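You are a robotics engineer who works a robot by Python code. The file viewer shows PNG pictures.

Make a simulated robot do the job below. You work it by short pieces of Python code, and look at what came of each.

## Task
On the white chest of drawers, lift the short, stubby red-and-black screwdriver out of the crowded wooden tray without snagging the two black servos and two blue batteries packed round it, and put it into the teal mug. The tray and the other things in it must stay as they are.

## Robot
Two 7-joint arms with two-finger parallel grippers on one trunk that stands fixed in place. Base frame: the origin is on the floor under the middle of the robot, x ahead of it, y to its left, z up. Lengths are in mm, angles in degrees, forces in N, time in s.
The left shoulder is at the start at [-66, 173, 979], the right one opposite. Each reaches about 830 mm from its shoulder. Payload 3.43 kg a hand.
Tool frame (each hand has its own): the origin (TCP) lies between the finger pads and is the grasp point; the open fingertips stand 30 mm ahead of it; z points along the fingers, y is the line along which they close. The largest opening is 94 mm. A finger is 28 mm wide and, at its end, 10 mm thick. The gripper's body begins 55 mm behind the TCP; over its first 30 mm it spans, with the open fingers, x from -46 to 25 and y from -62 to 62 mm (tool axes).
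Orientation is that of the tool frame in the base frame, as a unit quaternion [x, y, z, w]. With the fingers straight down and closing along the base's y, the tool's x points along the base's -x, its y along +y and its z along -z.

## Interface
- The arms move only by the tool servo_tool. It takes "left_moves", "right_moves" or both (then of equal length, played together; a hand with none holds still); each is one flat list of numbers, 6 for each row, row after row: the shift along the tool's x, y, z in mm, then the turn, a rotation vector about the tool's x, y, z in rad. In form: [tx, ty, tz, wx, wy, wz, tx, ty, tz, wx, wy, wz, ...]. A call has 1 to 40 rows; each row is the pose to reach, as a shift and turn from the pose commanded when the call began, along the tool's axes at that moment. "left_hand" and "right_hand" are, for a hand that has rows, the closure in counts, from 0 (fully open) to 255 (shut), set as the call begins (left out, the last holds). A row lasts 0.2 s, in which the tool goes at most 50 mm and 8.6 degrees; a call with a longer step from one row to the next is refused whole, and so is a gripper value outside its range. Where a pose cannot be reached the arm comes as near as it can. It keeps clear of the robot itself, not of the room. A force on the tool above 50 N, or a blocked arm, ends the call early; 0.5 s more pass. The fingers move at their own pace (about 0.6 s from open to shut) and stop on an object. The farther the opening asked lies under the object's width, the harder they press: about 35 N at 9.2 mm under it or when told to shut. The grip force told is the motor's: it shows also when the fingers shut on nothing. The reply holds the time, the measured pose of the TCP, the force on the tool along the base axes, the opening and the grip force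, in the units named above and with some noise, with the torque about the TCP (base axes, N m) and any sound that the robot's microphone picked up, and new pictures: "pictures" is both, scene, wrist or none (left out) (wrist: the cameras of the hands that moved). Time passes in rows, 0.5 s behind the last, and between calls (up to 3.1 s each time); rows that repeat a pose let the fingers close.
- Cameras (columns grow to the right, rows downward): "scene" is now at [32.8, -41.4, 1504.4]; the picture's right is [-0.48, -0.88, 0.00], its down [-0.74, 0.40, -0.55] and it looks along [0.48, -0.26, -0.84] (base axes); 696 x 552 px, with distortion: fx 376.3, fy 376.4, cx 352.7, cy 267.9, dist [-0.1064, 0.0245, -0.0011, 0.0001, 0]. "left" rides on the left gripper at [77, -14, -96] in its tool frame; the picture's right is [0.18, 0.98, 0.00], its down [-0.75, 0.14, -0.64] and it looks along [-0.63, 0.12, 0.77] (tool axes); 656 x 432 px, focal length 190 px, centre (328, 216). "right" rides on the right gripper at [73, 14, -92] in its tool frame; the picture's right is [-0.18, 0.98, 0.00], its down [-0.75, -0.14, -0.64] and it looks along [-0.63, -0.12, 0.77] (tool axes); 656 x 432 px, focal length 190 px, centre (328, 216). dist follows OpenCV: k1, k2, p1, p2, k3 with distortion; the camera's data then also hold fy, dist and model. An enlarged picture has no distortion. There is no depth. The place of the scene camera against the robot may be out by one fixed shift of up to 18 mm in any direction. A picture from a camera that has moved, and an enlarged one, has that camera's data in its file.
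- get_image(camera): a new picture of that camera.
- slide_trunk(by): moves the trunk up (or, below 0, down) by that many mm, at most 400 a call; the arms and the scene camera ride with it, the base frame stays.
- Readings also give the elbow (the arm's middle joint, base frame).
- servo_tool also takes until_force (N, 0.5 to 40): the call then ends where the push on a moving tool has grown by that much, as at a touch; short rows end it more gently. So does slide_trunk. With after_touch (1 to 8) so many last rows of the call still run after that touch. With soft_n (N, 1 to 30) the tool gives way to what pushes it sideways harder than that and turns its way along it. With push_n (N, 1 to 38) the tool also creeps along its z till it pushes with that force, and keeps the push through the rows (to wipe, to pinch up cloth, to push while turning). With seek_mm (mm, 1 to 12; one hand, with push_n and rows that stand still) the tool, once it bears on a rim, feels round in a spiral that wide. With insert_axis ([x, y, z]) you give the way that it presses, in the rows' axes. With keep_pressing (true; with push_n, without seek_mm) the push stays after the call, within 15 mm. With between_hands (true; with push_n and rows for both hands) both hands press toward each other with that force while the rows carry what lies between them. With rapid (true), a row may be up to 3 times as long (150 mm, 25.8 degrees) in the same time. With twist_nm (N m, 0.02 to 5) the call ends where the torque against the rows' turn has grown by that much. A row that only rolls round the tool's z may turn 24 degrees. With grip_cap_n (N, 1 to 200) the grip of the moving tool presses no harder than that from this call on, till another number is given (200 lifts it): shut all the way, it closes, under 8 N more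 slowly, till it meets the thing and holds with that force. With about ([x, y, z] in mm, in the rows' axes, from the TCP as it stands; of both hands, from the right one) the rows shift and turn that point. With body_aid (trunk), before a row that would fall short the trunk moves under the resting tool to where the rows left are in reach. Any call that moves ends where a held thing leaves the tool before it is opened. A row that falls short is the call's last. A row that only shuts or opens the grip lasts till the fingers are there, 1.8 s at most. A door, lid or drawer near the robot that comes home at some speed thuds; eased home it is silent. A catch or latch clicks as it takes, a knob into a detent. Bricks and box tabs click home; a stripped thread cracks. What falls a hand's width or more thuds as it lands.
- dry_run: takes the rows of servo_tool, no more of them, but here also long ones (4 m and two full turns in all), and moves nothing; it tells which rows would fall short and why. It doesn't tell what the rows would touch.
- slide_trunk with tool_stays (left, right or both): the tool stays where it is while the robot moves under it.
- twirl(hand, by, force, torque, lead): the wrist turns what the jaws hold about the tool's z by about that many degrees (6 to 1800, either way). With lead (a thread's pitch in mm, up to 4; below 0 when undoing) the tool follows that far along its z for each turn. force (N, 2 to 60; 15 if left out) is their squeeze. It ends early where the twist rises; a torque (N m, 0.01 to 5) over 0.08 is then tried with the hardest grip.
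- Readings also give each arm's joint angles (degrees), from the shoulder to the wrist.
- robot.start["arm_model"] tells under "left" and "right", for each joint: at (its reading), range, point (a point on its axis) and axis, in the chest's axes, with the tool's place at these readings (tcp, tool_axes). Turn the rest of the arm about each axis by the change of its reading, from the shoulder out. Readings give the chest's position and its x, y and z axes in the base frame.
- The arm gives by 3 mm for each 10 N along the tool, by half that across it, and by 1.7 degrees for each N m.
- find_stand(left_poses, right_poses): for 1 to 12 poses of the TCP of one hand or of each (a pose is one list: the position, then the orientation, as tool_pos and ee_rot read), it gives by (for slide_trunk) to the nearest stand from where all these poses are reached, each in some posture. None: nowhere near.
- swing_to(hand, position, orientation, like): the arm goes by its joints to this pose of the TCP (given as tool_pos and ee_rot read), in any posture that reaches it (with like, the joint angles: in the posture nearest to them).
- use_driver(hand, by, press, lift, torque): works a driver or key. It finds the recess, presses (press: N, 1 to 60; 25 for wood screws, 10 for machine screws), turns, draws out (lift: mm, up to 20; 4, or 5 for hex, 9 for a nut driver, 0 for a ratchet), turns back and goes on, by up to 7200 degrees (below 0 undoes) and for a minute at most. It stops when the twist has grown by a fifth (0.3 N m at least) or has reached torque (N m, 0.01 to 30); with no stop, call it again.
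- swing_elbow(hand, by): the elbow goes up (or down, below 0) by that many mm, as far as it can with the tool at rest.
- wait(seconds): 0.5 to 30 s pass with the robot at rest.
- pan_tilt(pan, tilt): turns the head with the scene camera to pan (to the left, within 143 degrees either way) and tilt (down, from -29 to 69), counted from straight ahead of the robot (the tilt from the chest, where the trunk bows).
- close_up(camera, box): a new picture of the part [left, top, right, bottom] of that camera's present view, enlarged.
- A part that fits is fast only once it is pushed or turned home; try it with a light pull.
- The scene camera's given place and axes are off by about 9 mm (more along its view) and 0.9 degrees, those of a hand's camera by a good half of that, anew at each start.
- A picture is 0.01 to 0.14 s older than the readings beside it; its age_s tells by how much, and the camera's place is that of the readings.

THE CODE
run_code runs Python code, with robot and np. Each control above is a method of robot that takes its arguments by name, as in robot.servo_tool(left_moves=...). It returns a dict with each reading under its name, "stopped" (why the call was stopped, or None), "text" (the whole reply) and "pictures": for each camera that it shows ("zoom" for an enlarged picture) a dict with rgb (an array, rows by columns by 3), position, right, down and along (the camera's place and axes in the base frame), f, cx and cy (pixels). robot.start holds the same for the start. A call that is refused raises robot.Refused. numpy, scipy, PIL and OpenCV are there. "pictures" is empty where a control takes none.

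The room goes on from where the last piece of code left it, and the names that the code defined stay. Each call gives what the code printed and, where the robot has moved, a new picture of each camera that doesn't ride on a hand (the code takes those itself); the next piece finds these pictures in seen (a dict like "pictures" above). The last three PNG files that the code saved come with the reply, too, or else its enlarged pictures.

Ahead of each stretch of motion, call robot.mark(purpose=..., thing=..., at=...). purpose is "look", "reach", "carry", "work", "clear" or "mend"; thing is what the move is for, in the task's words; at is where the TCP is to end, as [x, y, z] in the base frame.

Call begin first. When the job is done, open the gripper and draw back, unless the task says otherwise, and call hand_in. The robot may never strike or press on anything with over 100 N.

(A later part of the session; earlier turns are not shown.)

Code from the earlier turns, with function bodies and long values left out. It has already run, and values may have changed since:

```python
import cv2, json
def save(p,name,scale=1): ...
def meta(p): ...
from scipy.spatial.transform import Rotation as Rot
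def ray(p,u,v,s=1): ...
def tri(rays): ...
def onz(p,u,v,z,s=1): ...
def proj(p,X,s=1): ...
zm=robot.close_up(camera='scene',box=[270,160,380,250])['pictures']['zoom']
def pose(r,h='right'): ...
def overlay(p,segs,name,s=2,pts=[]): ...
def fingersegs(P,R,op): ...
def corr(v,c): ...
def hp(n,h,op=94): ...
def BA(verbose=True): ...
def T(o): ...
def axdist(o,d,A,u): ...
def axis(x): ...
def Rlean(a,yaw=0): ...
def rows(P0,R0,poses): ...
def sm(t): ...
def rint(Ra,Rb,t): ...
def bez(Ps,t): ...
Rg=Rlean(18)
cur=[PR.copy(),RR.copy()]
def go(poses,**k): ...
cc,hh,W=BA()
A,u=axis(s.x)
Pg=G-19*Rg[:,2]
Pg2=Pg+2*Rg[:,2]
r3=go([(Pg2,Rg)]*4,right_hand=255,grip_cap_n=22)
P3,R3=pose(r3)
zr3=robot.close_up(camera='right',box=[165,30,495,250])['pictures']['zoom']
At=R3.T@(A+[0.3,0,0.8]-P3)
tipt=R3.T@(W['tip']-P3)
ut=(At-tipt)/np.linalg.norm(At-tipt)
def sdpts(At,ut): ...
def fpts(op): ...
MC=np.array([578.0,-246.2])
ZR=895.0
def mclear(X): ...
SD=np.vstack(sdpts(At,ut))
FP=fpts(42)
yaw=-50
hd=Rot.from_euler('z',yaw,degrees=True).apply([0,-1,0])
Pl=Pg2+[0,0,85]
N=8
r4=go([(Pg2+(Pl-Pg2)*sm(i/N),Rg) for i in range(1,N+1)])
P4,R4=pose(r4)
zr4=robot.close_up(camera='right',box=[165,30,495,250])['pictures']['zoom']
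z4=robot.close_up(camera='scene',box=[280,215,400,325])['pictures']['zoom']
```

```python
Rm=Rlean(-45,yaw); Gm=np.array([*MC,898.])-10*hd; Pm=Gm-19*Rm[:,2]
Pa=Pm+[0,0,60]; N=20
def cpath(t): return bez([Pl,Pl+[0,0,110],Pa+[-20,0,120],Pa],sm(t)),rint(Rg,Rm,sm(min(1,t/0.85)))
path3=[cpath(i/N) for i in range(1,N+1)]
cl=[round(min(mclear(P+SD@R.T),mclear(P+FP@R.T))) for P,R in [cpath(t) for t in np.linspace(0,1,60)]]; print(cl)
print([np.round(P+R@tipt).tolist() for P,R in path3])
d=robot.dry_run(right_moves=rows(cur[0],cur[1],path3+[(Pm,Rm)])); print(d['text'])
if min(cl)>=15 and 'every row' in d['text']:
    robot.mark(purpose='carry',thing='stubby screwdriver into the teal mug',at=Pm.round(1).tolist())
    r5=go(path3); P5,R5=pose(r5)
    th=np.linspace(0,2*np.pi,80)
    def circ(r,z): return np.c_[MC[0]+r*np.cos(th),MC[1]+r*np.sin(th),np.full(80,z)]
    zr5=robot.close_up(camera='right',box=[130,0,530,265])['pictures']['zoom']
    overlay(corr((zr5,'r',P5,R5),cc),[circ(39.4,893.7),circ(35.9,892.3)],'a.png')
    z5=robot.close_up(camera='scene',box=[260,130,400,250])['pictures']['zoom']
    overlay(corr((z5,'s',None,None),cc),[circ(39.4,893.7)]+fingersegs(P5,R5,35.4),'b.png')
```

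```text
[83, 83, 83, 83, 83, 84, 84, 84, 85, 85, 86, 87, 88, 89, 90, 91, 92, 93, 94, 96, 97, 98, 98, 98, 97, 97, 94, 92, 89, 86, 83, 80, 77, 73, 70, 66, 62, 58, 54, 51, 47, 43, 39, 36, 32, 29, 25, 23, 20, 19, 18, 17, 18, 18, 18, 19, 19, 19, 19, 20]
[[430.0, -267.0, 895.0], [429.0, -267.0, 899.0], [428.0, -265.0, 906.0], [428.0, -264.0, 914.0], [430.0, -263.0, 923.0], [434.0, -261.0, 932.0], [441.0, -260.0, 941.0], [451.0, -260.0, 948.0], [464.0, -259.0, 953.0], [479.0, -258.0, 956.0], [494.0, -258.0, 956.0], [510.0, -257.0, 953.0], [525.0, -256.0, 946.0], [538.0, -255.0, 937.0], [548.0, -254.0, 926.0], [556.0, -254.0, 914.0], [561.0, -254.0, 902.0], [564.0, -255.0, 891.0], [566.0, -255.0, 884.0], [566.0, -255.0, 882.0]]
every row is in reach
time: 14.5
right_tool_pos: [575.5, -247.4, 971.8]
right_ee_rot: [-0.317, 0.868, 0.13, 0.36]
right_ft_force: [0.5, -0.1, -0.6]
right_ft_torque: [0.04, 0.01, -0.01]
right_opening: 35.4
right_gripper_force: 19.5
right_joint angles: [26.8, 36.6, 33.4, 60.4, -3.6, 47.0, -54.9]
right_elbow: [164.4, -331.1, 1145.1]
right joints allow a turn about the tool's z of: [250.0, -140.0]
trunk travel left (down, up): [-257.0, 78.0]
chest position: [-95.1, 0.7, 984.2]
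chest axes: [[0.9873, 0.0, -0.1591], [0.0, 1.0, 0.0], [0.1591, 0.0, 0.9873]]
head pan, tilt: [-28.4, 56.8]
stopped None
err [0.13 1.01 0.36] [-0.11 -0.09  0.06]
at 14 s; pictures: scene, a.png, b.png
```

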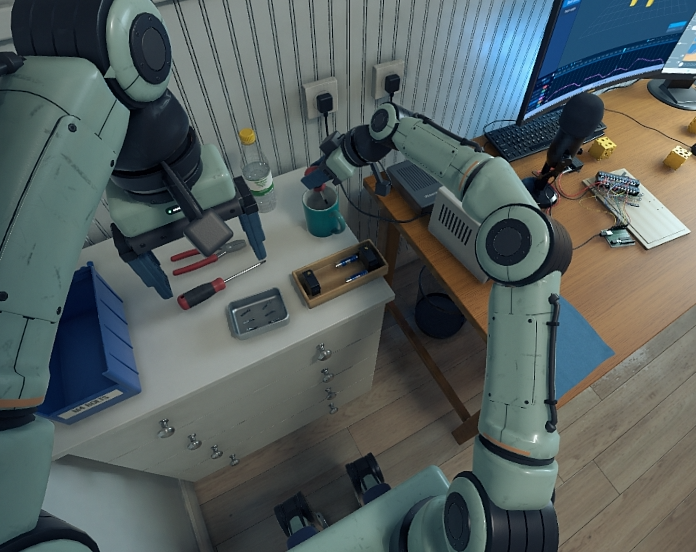

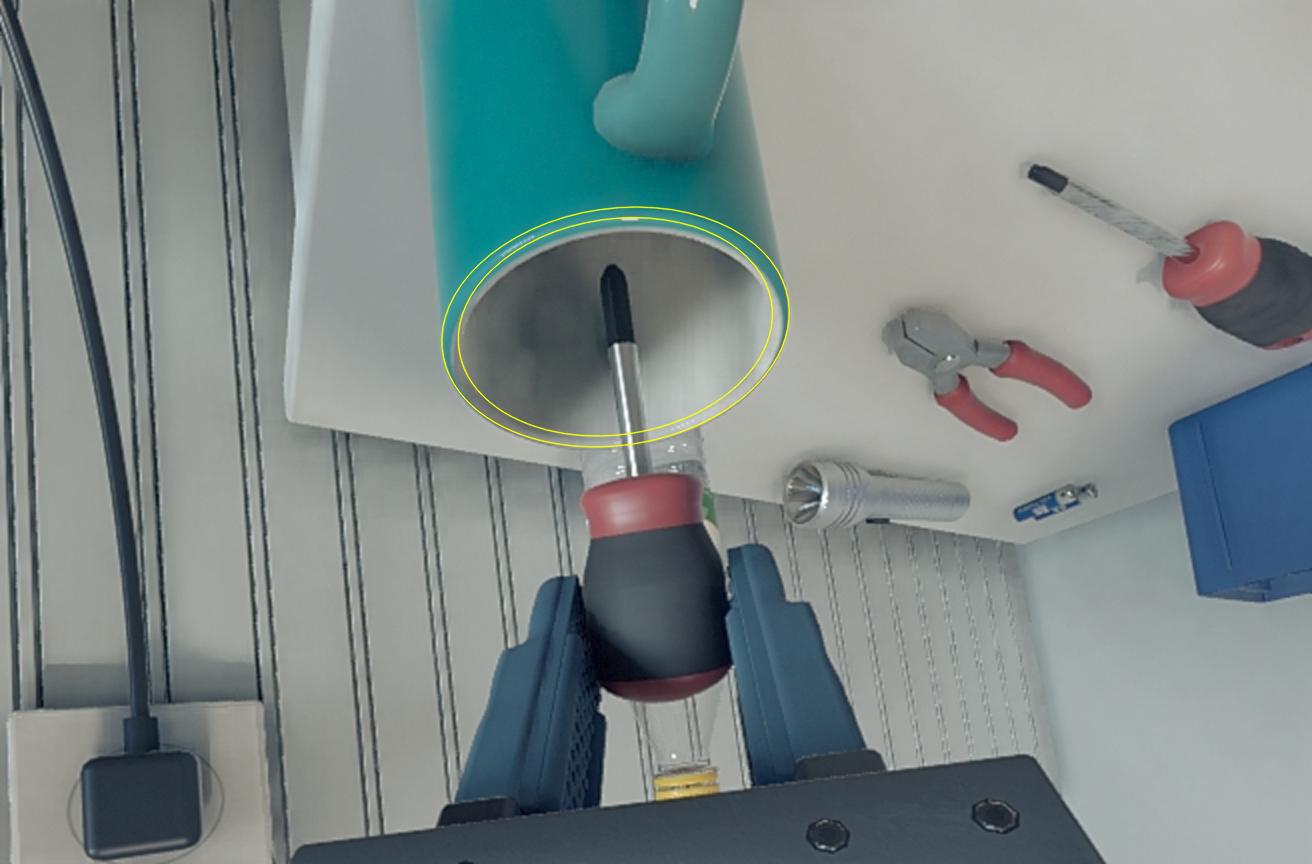

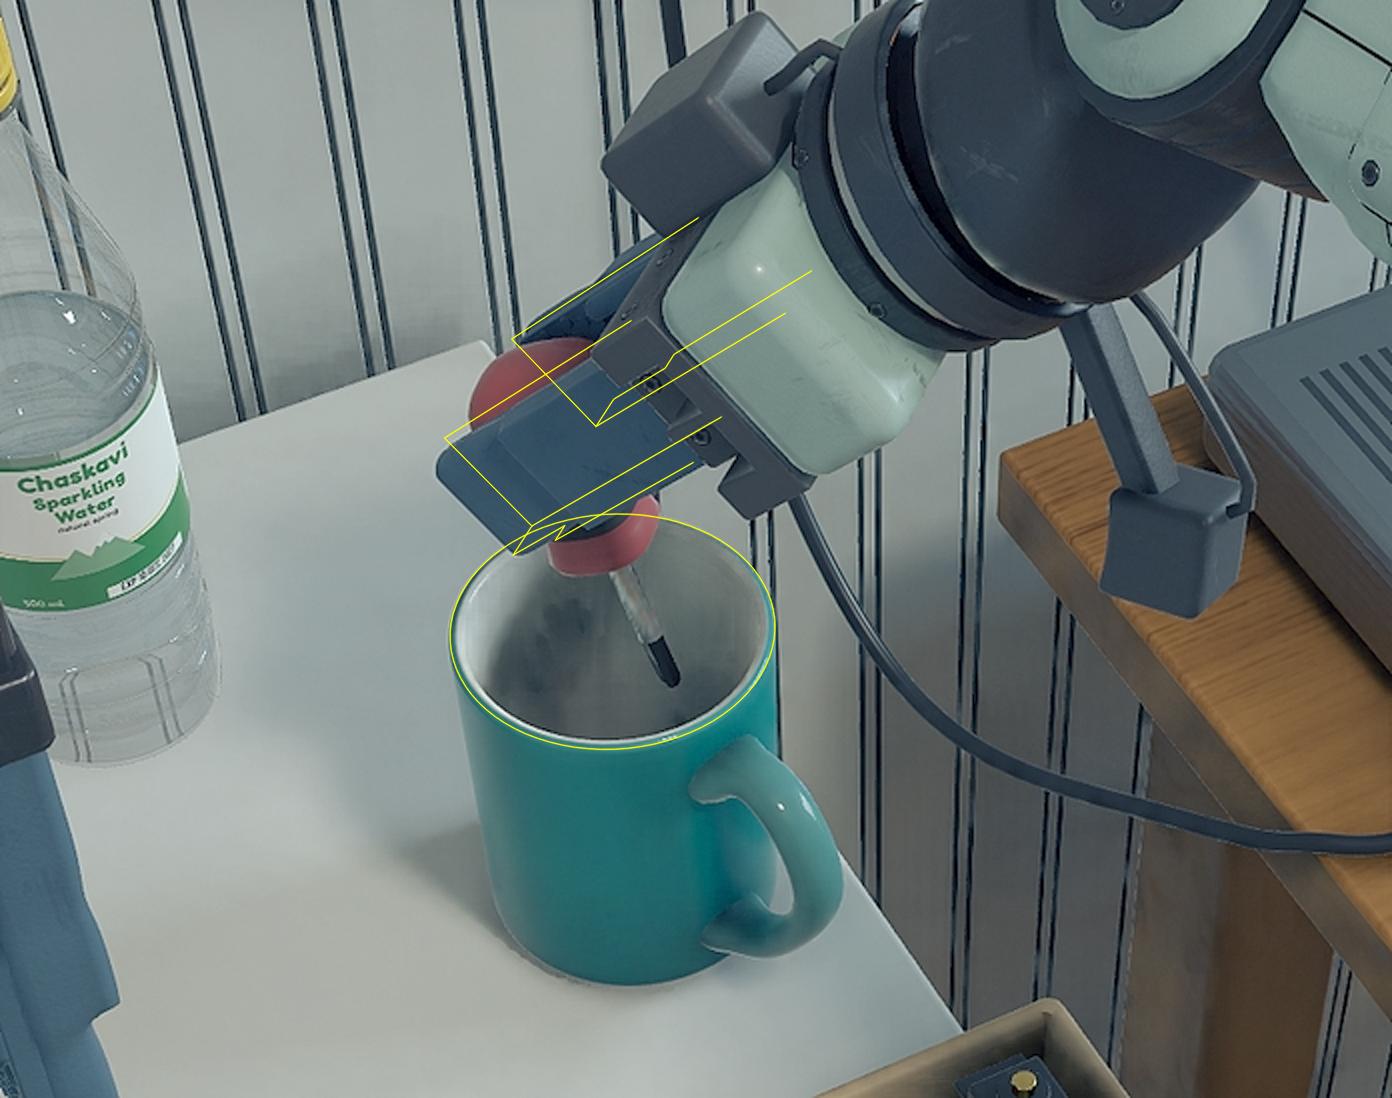

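```python
Pm2=Pm+[0,-0.8,-0.5]; N=12; Ps=cur[0].copy()
robot.mark(purpose='carry',thing='stubby screwdriver into the teal mug',at=Pm2.round(1).tolist())
r6=go([(Ps+(Pm2-Ps)*i/N,Rm) for i in range(1,N+1)],until_force=3); P6,R6=pose(r6)
print('tip',P6+R6@tipt,'clear',[round(mclear(P6+fpts(o)@R6.T),1) for o in(35.4,40,42,44)],mclear(P6+SD@R6.T))
zr6=robot.close_up(camera='right',box=[200,80,460,252])['pictures']['zoom']; overlay(zr6,[],'a.png')
z6=robot.close_up(camera='scene',box=[270,150,380,245])['pictures']['zoom']; overlay(z6,[],'b.png')
```

```text
time: 17.3
right_tool_pos: [575.6, -248.8, 912.6]
right_ee_rot: [-0.317, 0.868, 0.13, 0.36]
right_ft_force: [0.3, -0.9, -0.2]
right_ft_torque: [0.01, -0.01, -0.01]
right_opening: 35.1
right_gripper_force: 19.2
right_joint angles: [29.6, 40.3, 33.9, 65.3, -3.1, 39.8, -58.9]
right_elbow: [170.2, -344.4, 1125.1]
right joints allow a turn about the tool's z of: [260.0, -140.0]
trunk travel left (down, up): [-257.0, 78.0]
chest position: [-95.0, 0.7, 984.2]
chest axes: [[0.9873, 0.0, -0.1591], [0.0, 1.0, 0.0], [0.1591, 0.0, 0.9873]]
head pan, tilt: [-28.4, 56.8]
stopped None
err [0.23 0.41 1.66] [-0.11 -0.09  0.06]
tip [ 566.36 -255.52  822.74] clear [np.float64(4.3), np.float64(3.8), np.float64(2.8), np.float64(1.9)] 5.695937919061171
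at 17 s; pictures: scene, a.png, b.png
```

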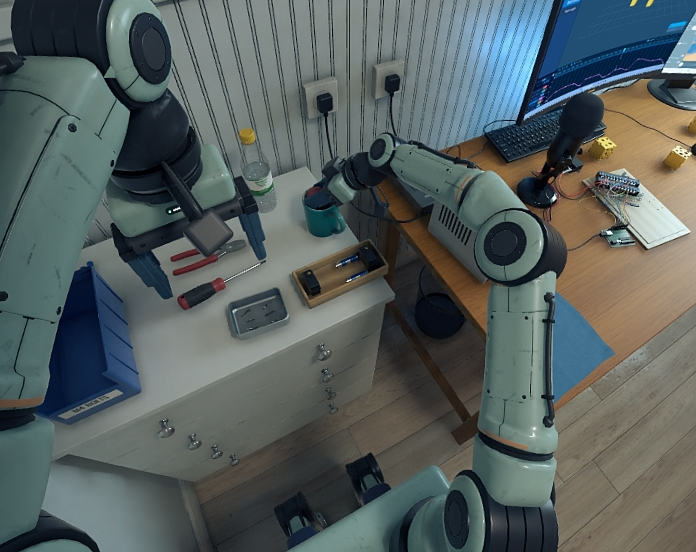

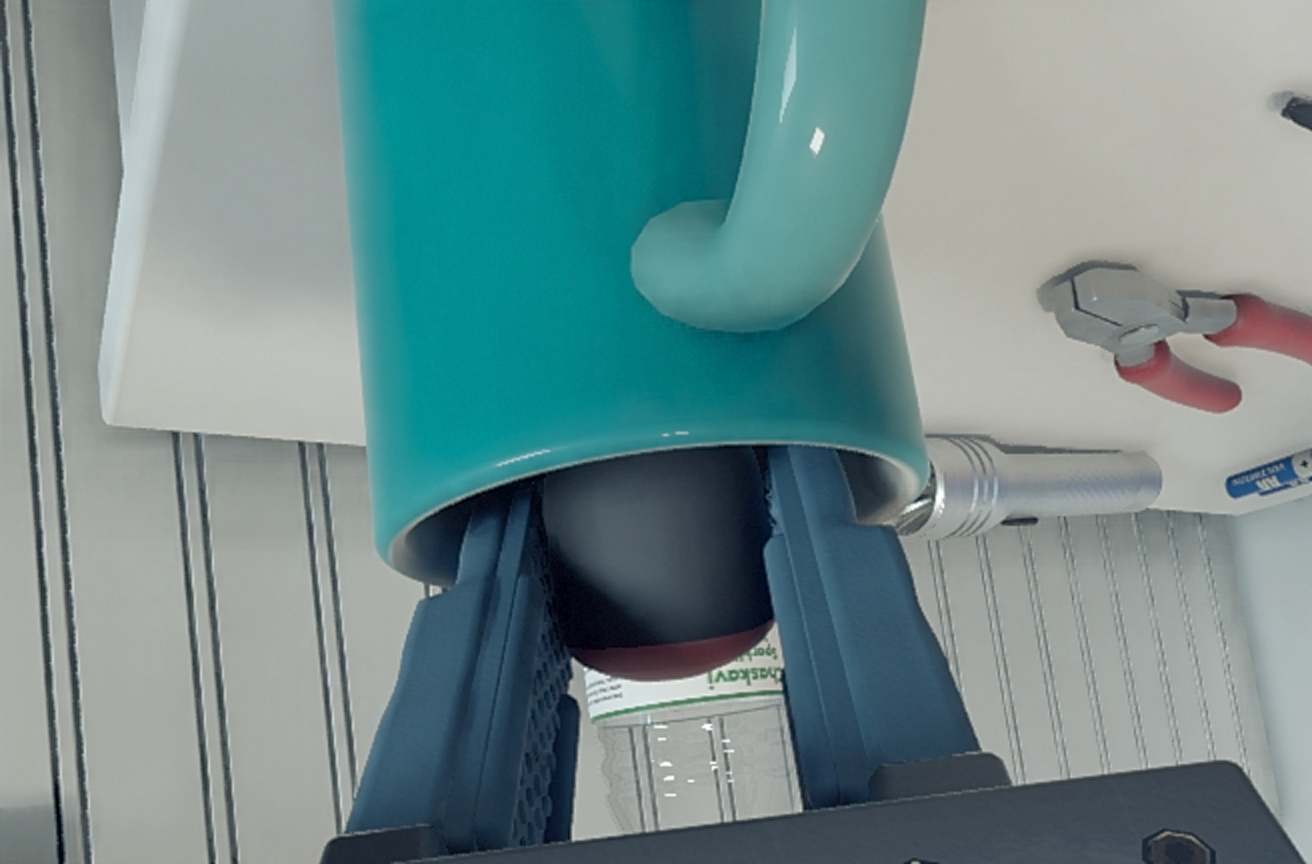

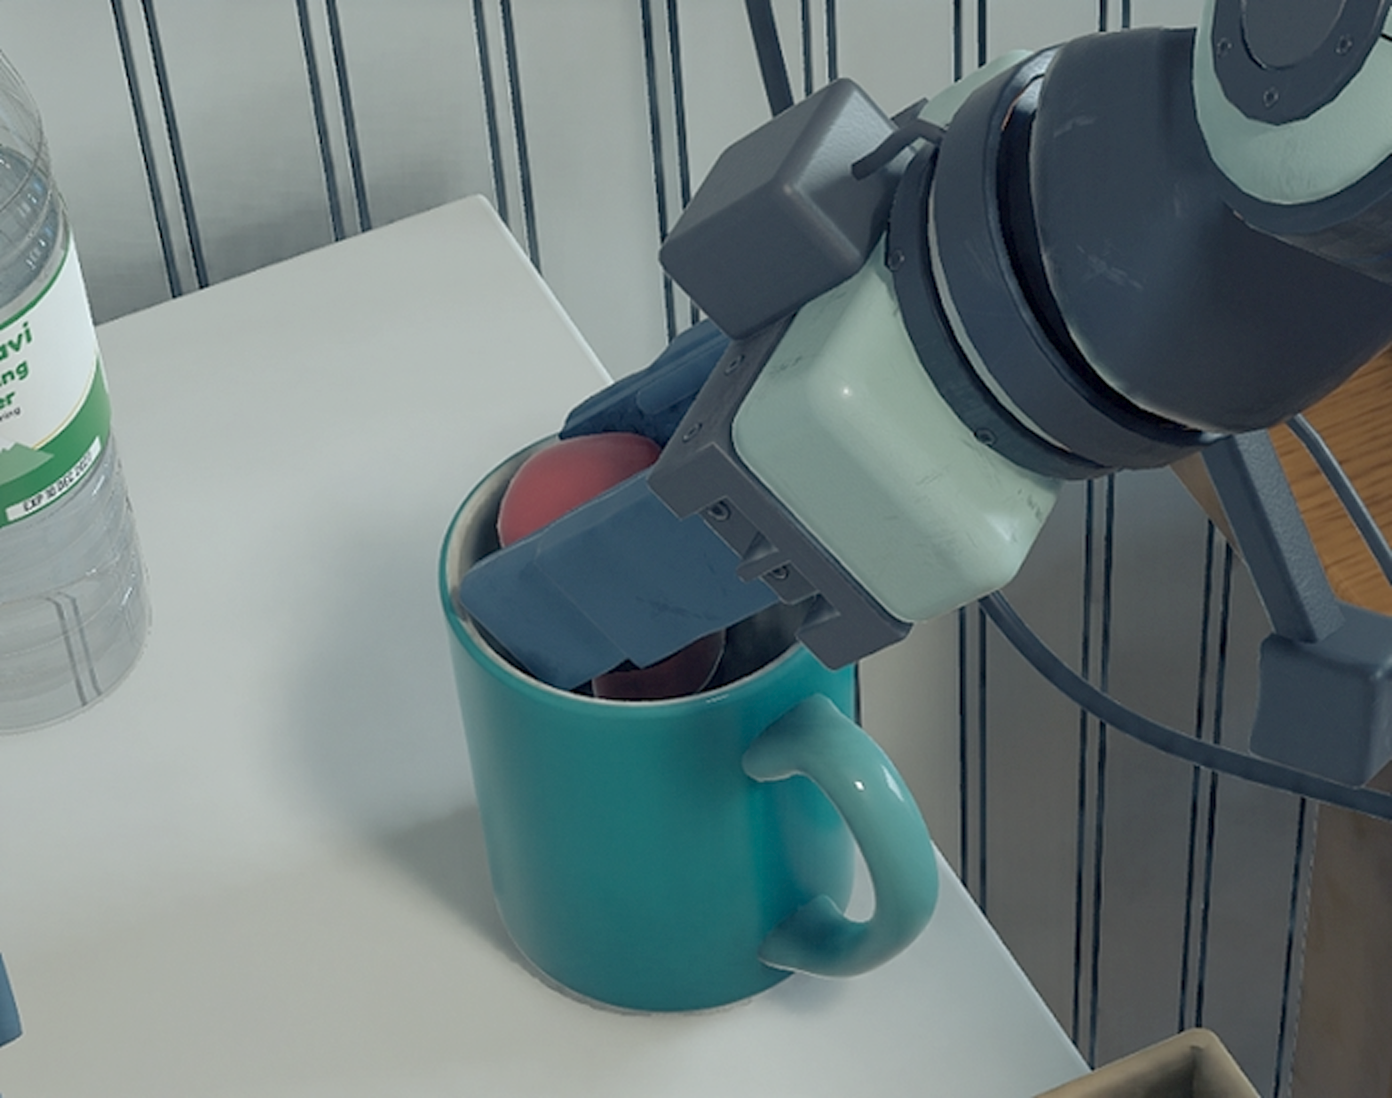

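```python
robot.mark(purpose='clear',thing='stubby screwdriver in the teal mug',at=Pm2.round(1).tolist())
r7=go([(Pm2,Rm)]*3,right_hand=141)
zr7=robot.close_up(camera='right',box=[200,80,460,252])['pictures']['zoom']; overlay(zr7,[],'a.png')
z7=robot.close_up(camera='scene',box=[270,150,380,245])['pictures']['zoom']; overlay(z7,[],'b.png')
```

```text
time: 18.5
right_tool_pos: [575.5, -249.1, 912.6]
right_ee_rot: [-0.317, 0.868, 0.13, 0.36]
right_ft_force: [0.3, -0.4, 0.6]
right_mean force: [-0.03, -0.33, -0.23]
right_ft_torque: [-0.01, -0.04, -0.02]
right_opening: 40.5
right_gripper_force: 0.1
right_joint angles: [29.6, 40.3, 33.9, 65.4, -3.1, 39.7, -58.8]
right_elbow: [170.2, -344.4, 1125.1]
right joints allow a turn about the tool's z of: [260.0, -140.0]
trunk travel left (down, up): [-257.0, 78.0]
chest position: [-95.1, 0.6, 984.2]
chest axes: [[0.9873, 0.0, -0.1591], [0.0, 1.0, 0.0001], [0.1591, -0.0001, 0.9873]]
head pan, tilt: [-28.4, 56.8]
stopped None
err [0.13 0.11 1.66] [-0.11 -0.09  0.06]
at 19 s; pictures: scene, a.png, b.png
```

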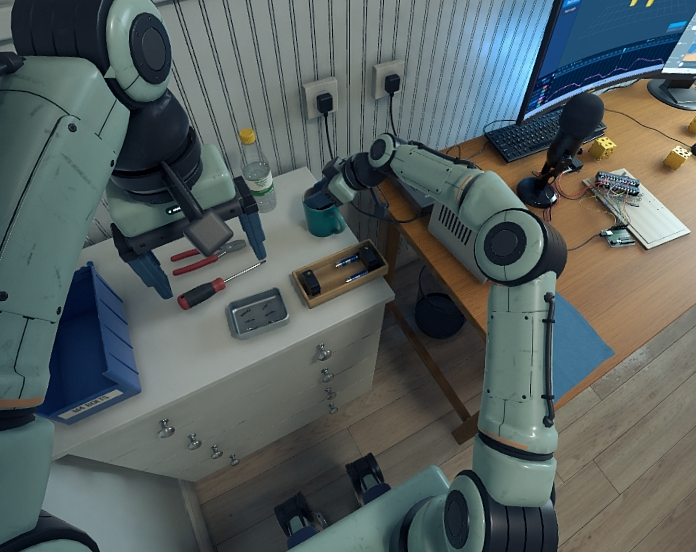

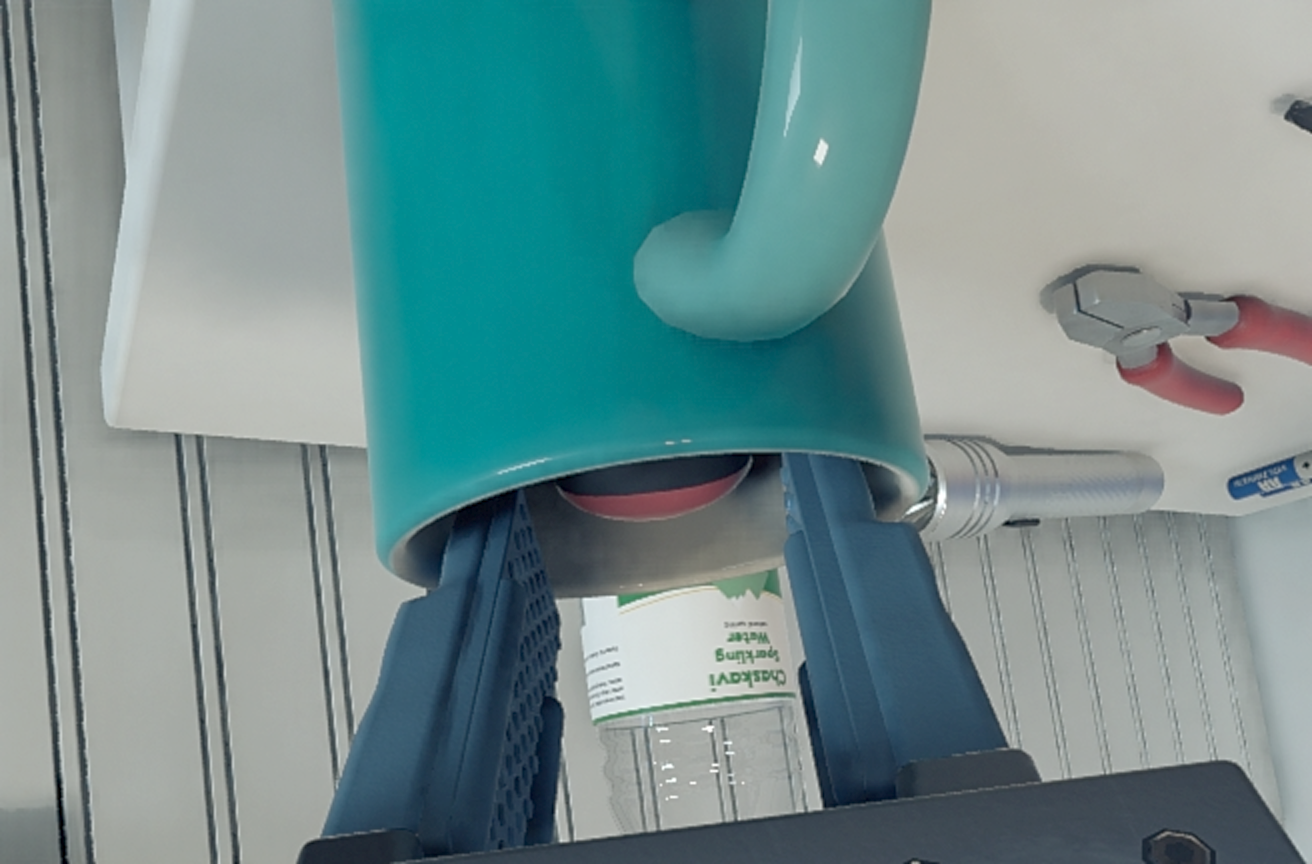

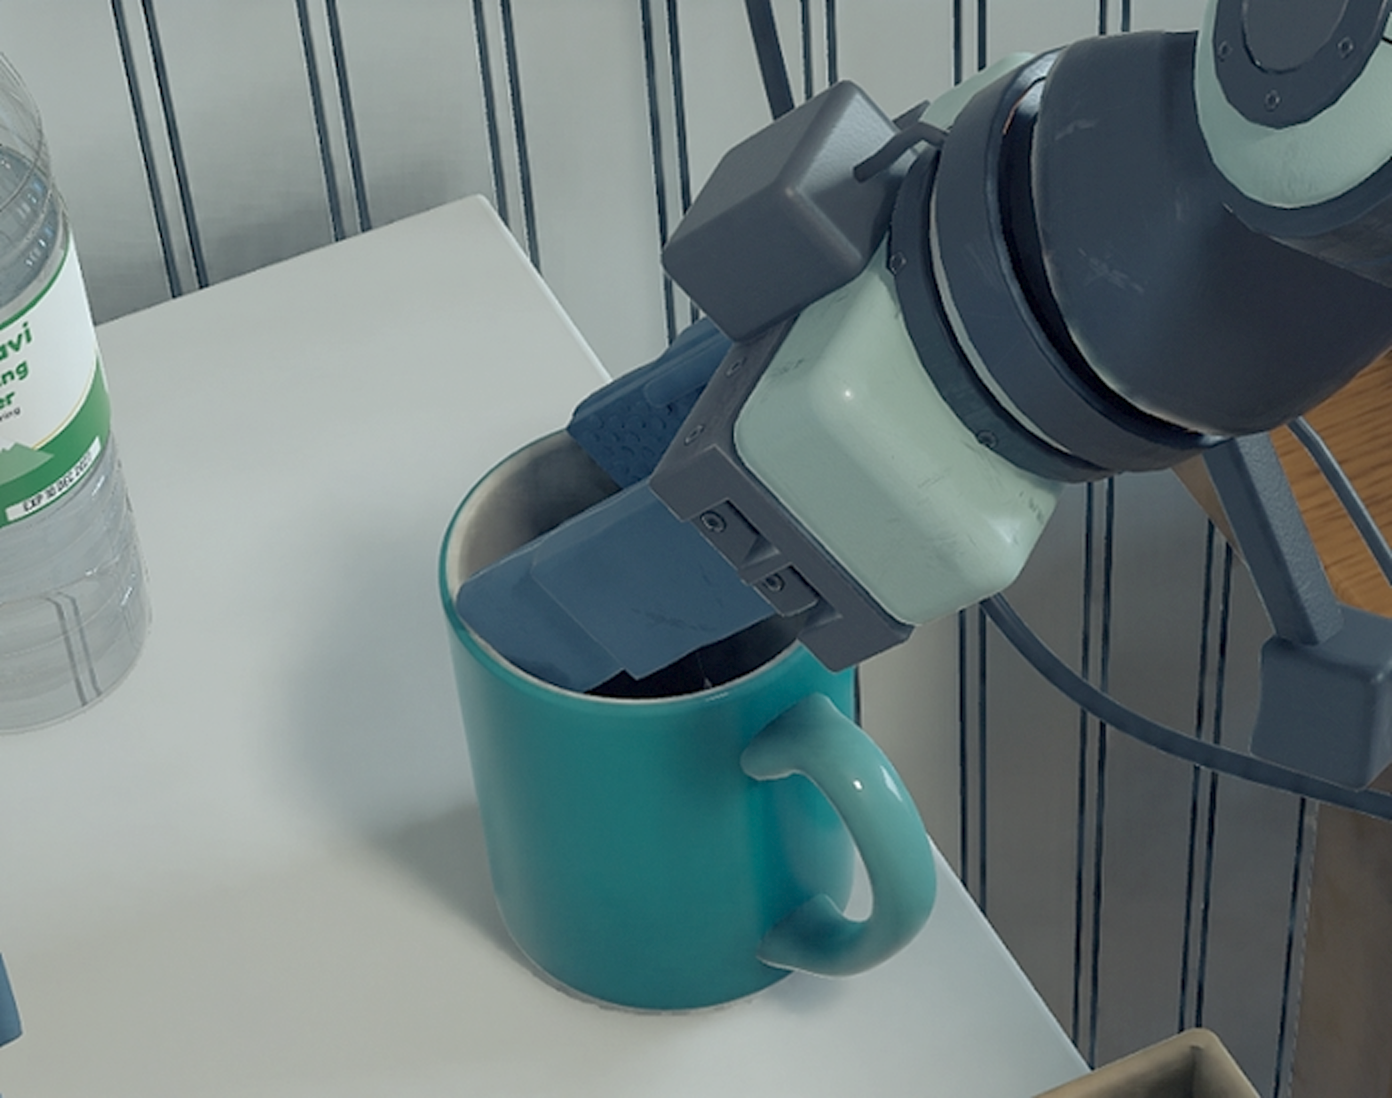

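```python
Pu=Pm2+[0,0,40]+8*hd; Pe=Pm2+[0,0,150]+70*hd; Re=Rlean(-30,yaw)
robot.mark(purpose='clear',thing='teal mug',at=Pe.round(1).tolist())
r8=go([(Pm2+(Pu-Pm2)*t,Rm) for t in(0.2,0.55,1)])
r9=go([(Pu+(Pe-Pu)*t,rint(Rm,Re,t)) for t in(0.17,0.42,0.68,0.89,1)],right_hand=0)
zr9=robot.close_up(camera='right',box=[230,0,430,132])['pictures']['zoom']; overlay(zr9,[],'a.png')
z9=robot.close_up(camera='scene',box=[260,175,420,315])['pictures']['zoom']; overlay(z9,[],'b.png')
```

```text
time: 19.6
right_tool_pos: [568.9, -254.8, 952.1]
right_ee_rot: [-0.317, 0.868, 0.13, 0.36]
right_ft_force: [-0.2, -0.2, 0.2]
right_ft_torque: [0.01, 0.02, -0.01]
right_opening: 42.2
right_gripper_force: 0.2
right_joint angles: [29.4, 36.6, 34.1, 64.1, -2.5, 44.1, -57.2]
right_elbow: [159.4, -337.4, 1143.1]
right joints allow a turn about the tool's z of: [250.0, -140.0]
trunk travel left (down, up): [-257.0, 78.0]
chest position: [-95.2, 0.8, 984.2]
chest axes: [[0.9873, 0.0, -0.1589], [0.0, 1.0, -0.0001], [0.1589, 0.0001, 0.9873]]
head pan, tilt: [-28.4, 56.8]
stopped None
err [-0.34 -0.45  1.16] [-0.11 -0.09  0.06]
time: 21.1
right_tool_pos: [520.4, -292.5, 1062.4]
right_ee_rot: [-0.331, 0.907, 0.088, 0.245]
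right_ft_force: [0.8, 0.4, 0.4]
right_ft_torque: [-0.01, 0.03, 0.01]
right_opening: 94.0
right_gripper_force: 0.1
right_joint angles: [19.6, 30.4, 26.5, 45.3, -11.7, 75.5, -47.6]
right_elbow: [149.3, -308.1, 1174.7]
right joints allow a turn about the tool's z of: [230.0, -130.0]
trunk travel left (down, up): [-257.0, 78.0]
chest position: [-95.1, 0.7, 984.2]
chest axes: [[0.9873, 0.0, -0.1591], [0.0, 1.0, 0.0], [0.1591, 0.0, 0.9873]]
head pan, tilt: [-28.4, 56.8]
stopped None
err [-1.35  1.7   1.46] [ 0.   -0.23  0.06]
at 21 s; pictures: scene, a.png, b.png
```

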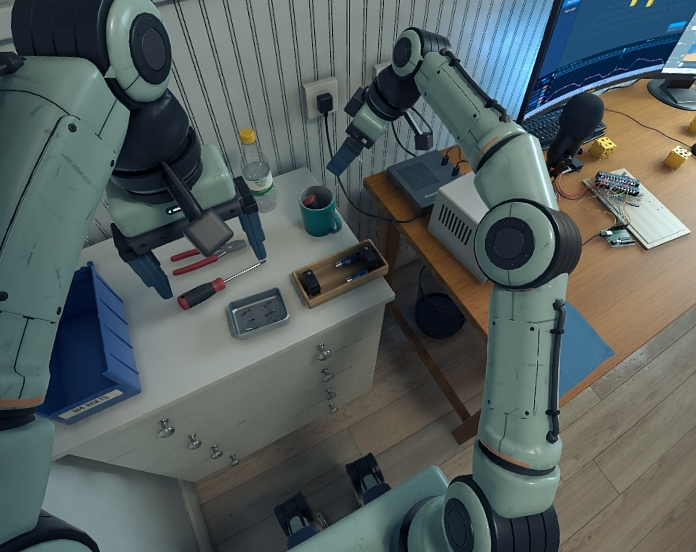

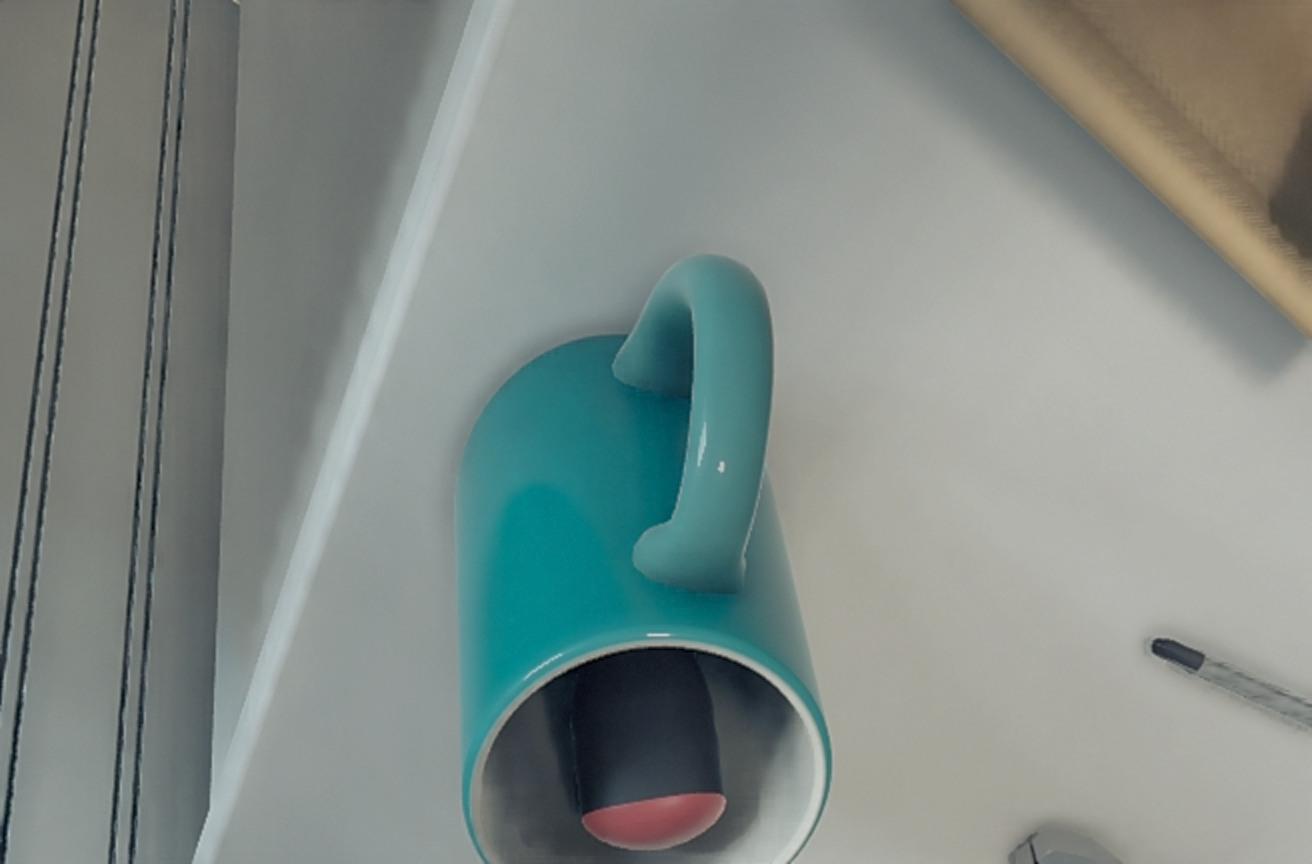

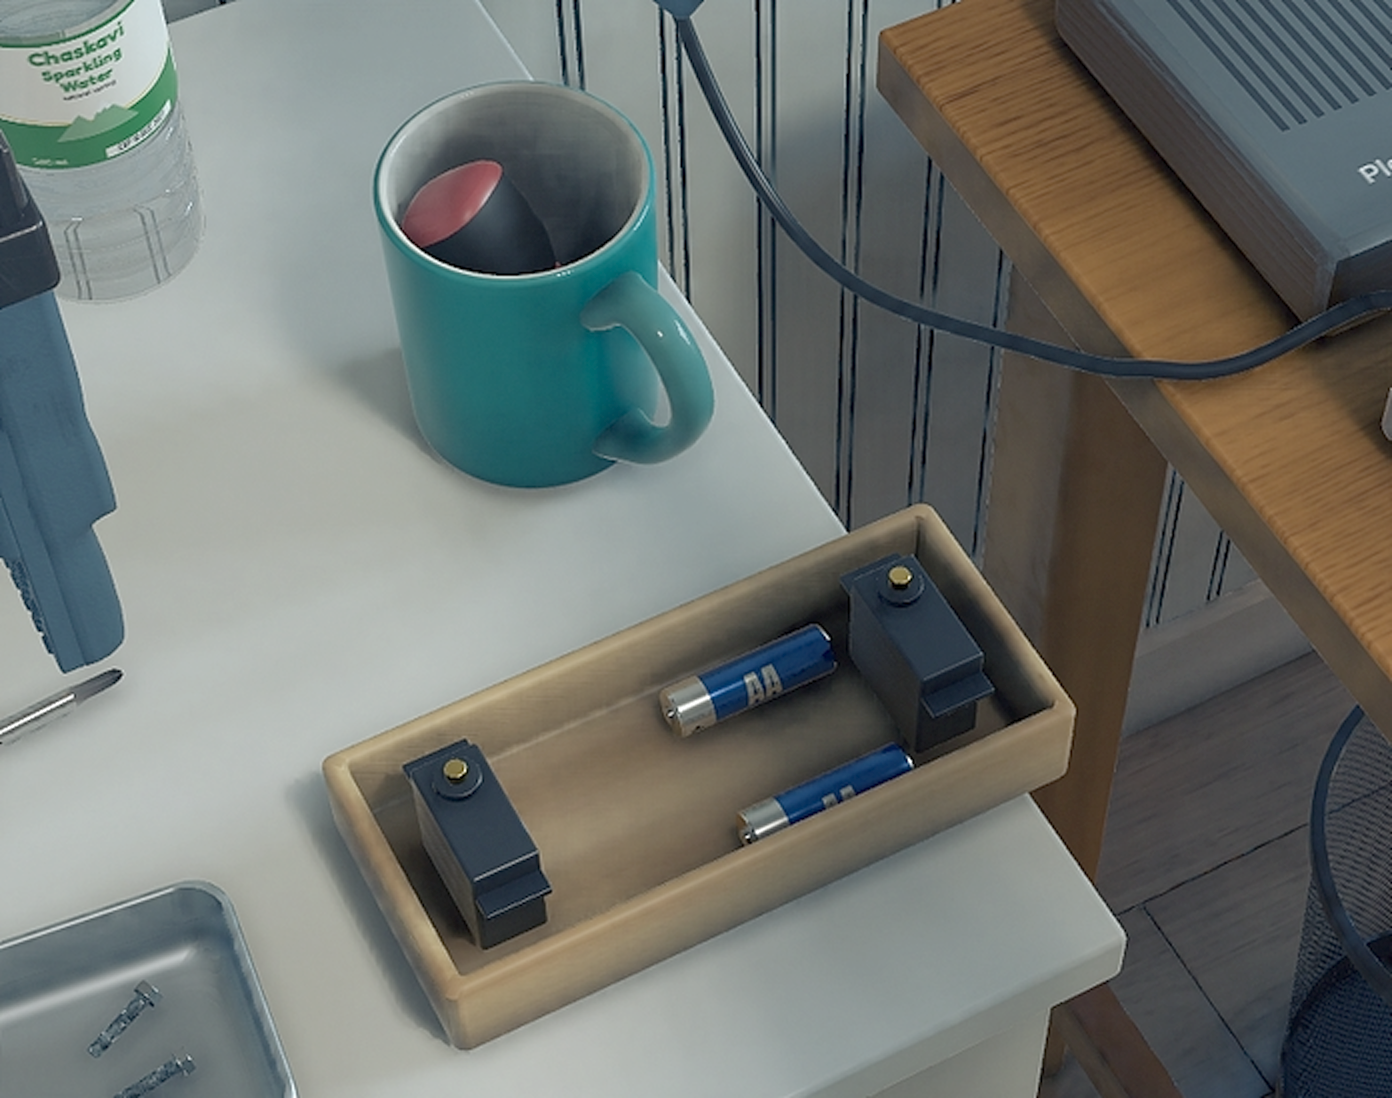

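```python
def mugpos(p):
    a=np.array(p['rgb']).astype(float); m=((a[...,1]-a[...,0]>25)&(a[...,1]>a[...,2]-14)&(a[...,2]-a[...,0]>25)).astype(np.uint8)
    n,lab,stt,cen=cv2.connectedComponentsWithStats(m); i=1+np.argmax(stt[1:,4]); return stt[i],cen[i],onz(corr((p,'s',None,None),cc),*cen[i],850)
print(mugpos(zm))
ra=robot.close_up(camera='scene',box=[270,160,380,250]); za=ra['pictures']['zoom']; print(mugpos(za))
rw=robot.wait(seconds=1.5); print(rw['time'])
zb=robot.close_up(camera='scene',box=[270,160,380,250])['pictures']['zoom']; print(mugpos(zb))
overlay(corr((zb,'s',None,None),cc),[circ(39.4,893.7)],'a.png')
```

```text
(array([  210,   164,   266,   308, 36683], dtype=int32), array([345.85, 370.57]), array([ 549.8 , -239.92,  850.  ]))
(array([  188,   161,   266,   309, 37005], dtype=int32), array([324.5 , 368.56]), array([ 554.89, -233.41,  850.  ]))
22.6
(array([  188,   161,   266,   309, 37032], dtype=int32), array([324.39, 368.56]), array([ 554.91, -233.38,  850.  ]))
at 23 s; pictures: scene, a.png
```

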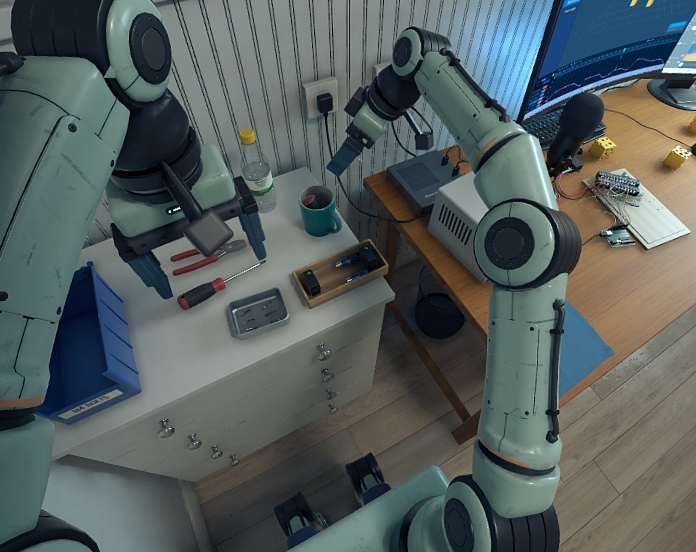

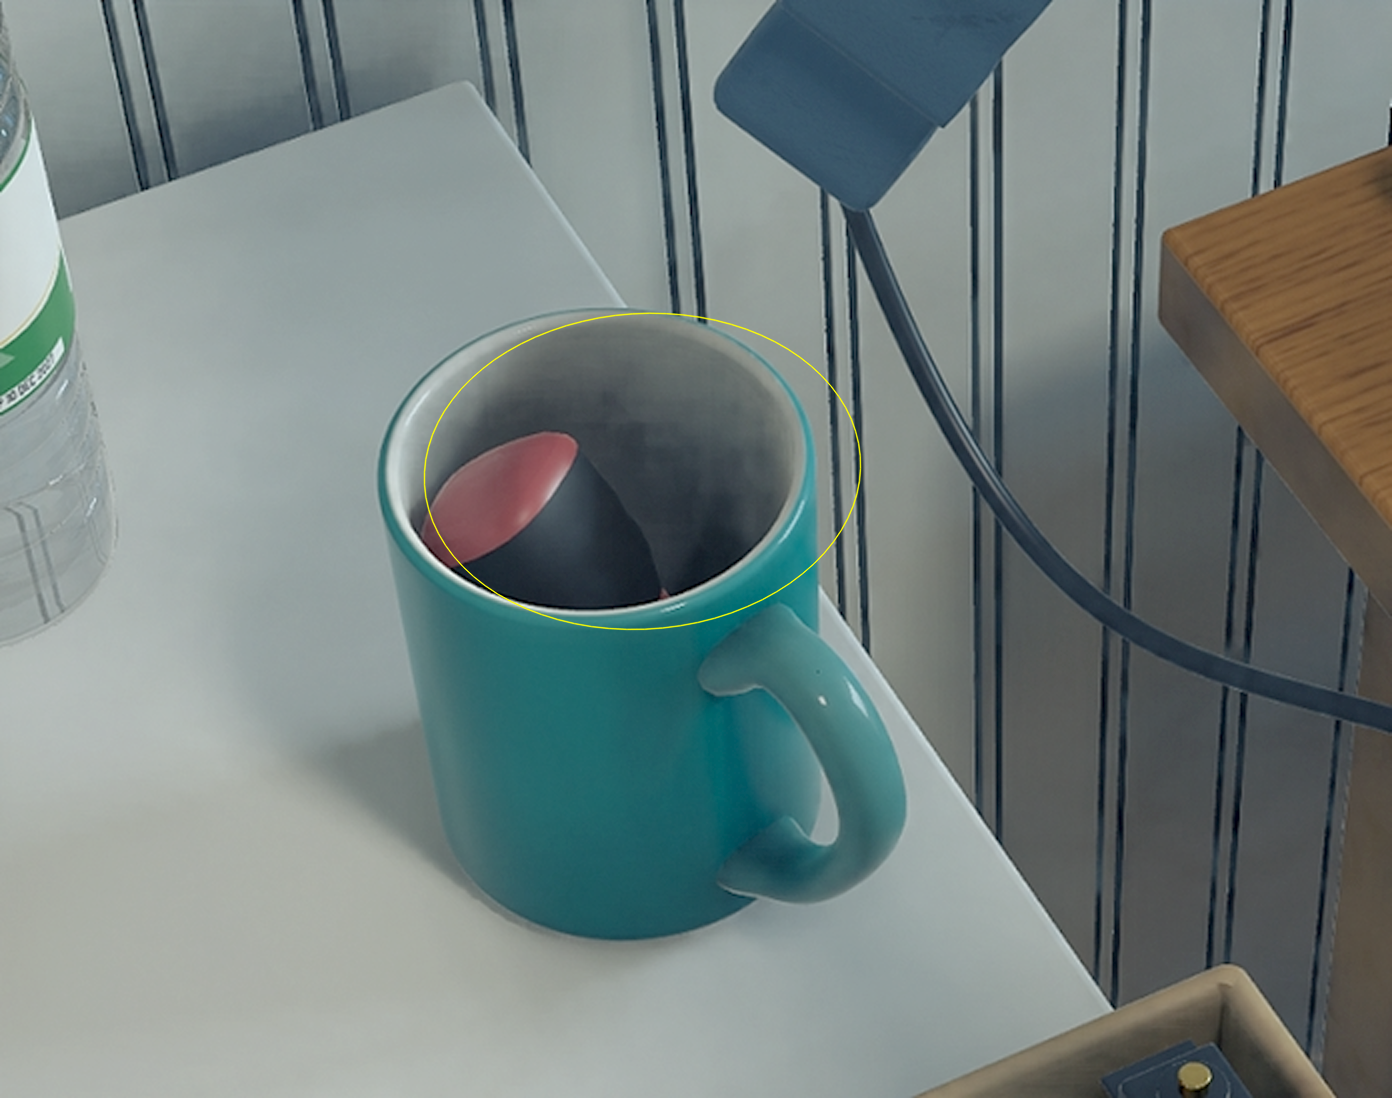

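Request:
hand_in()

```text
Handed in.
```

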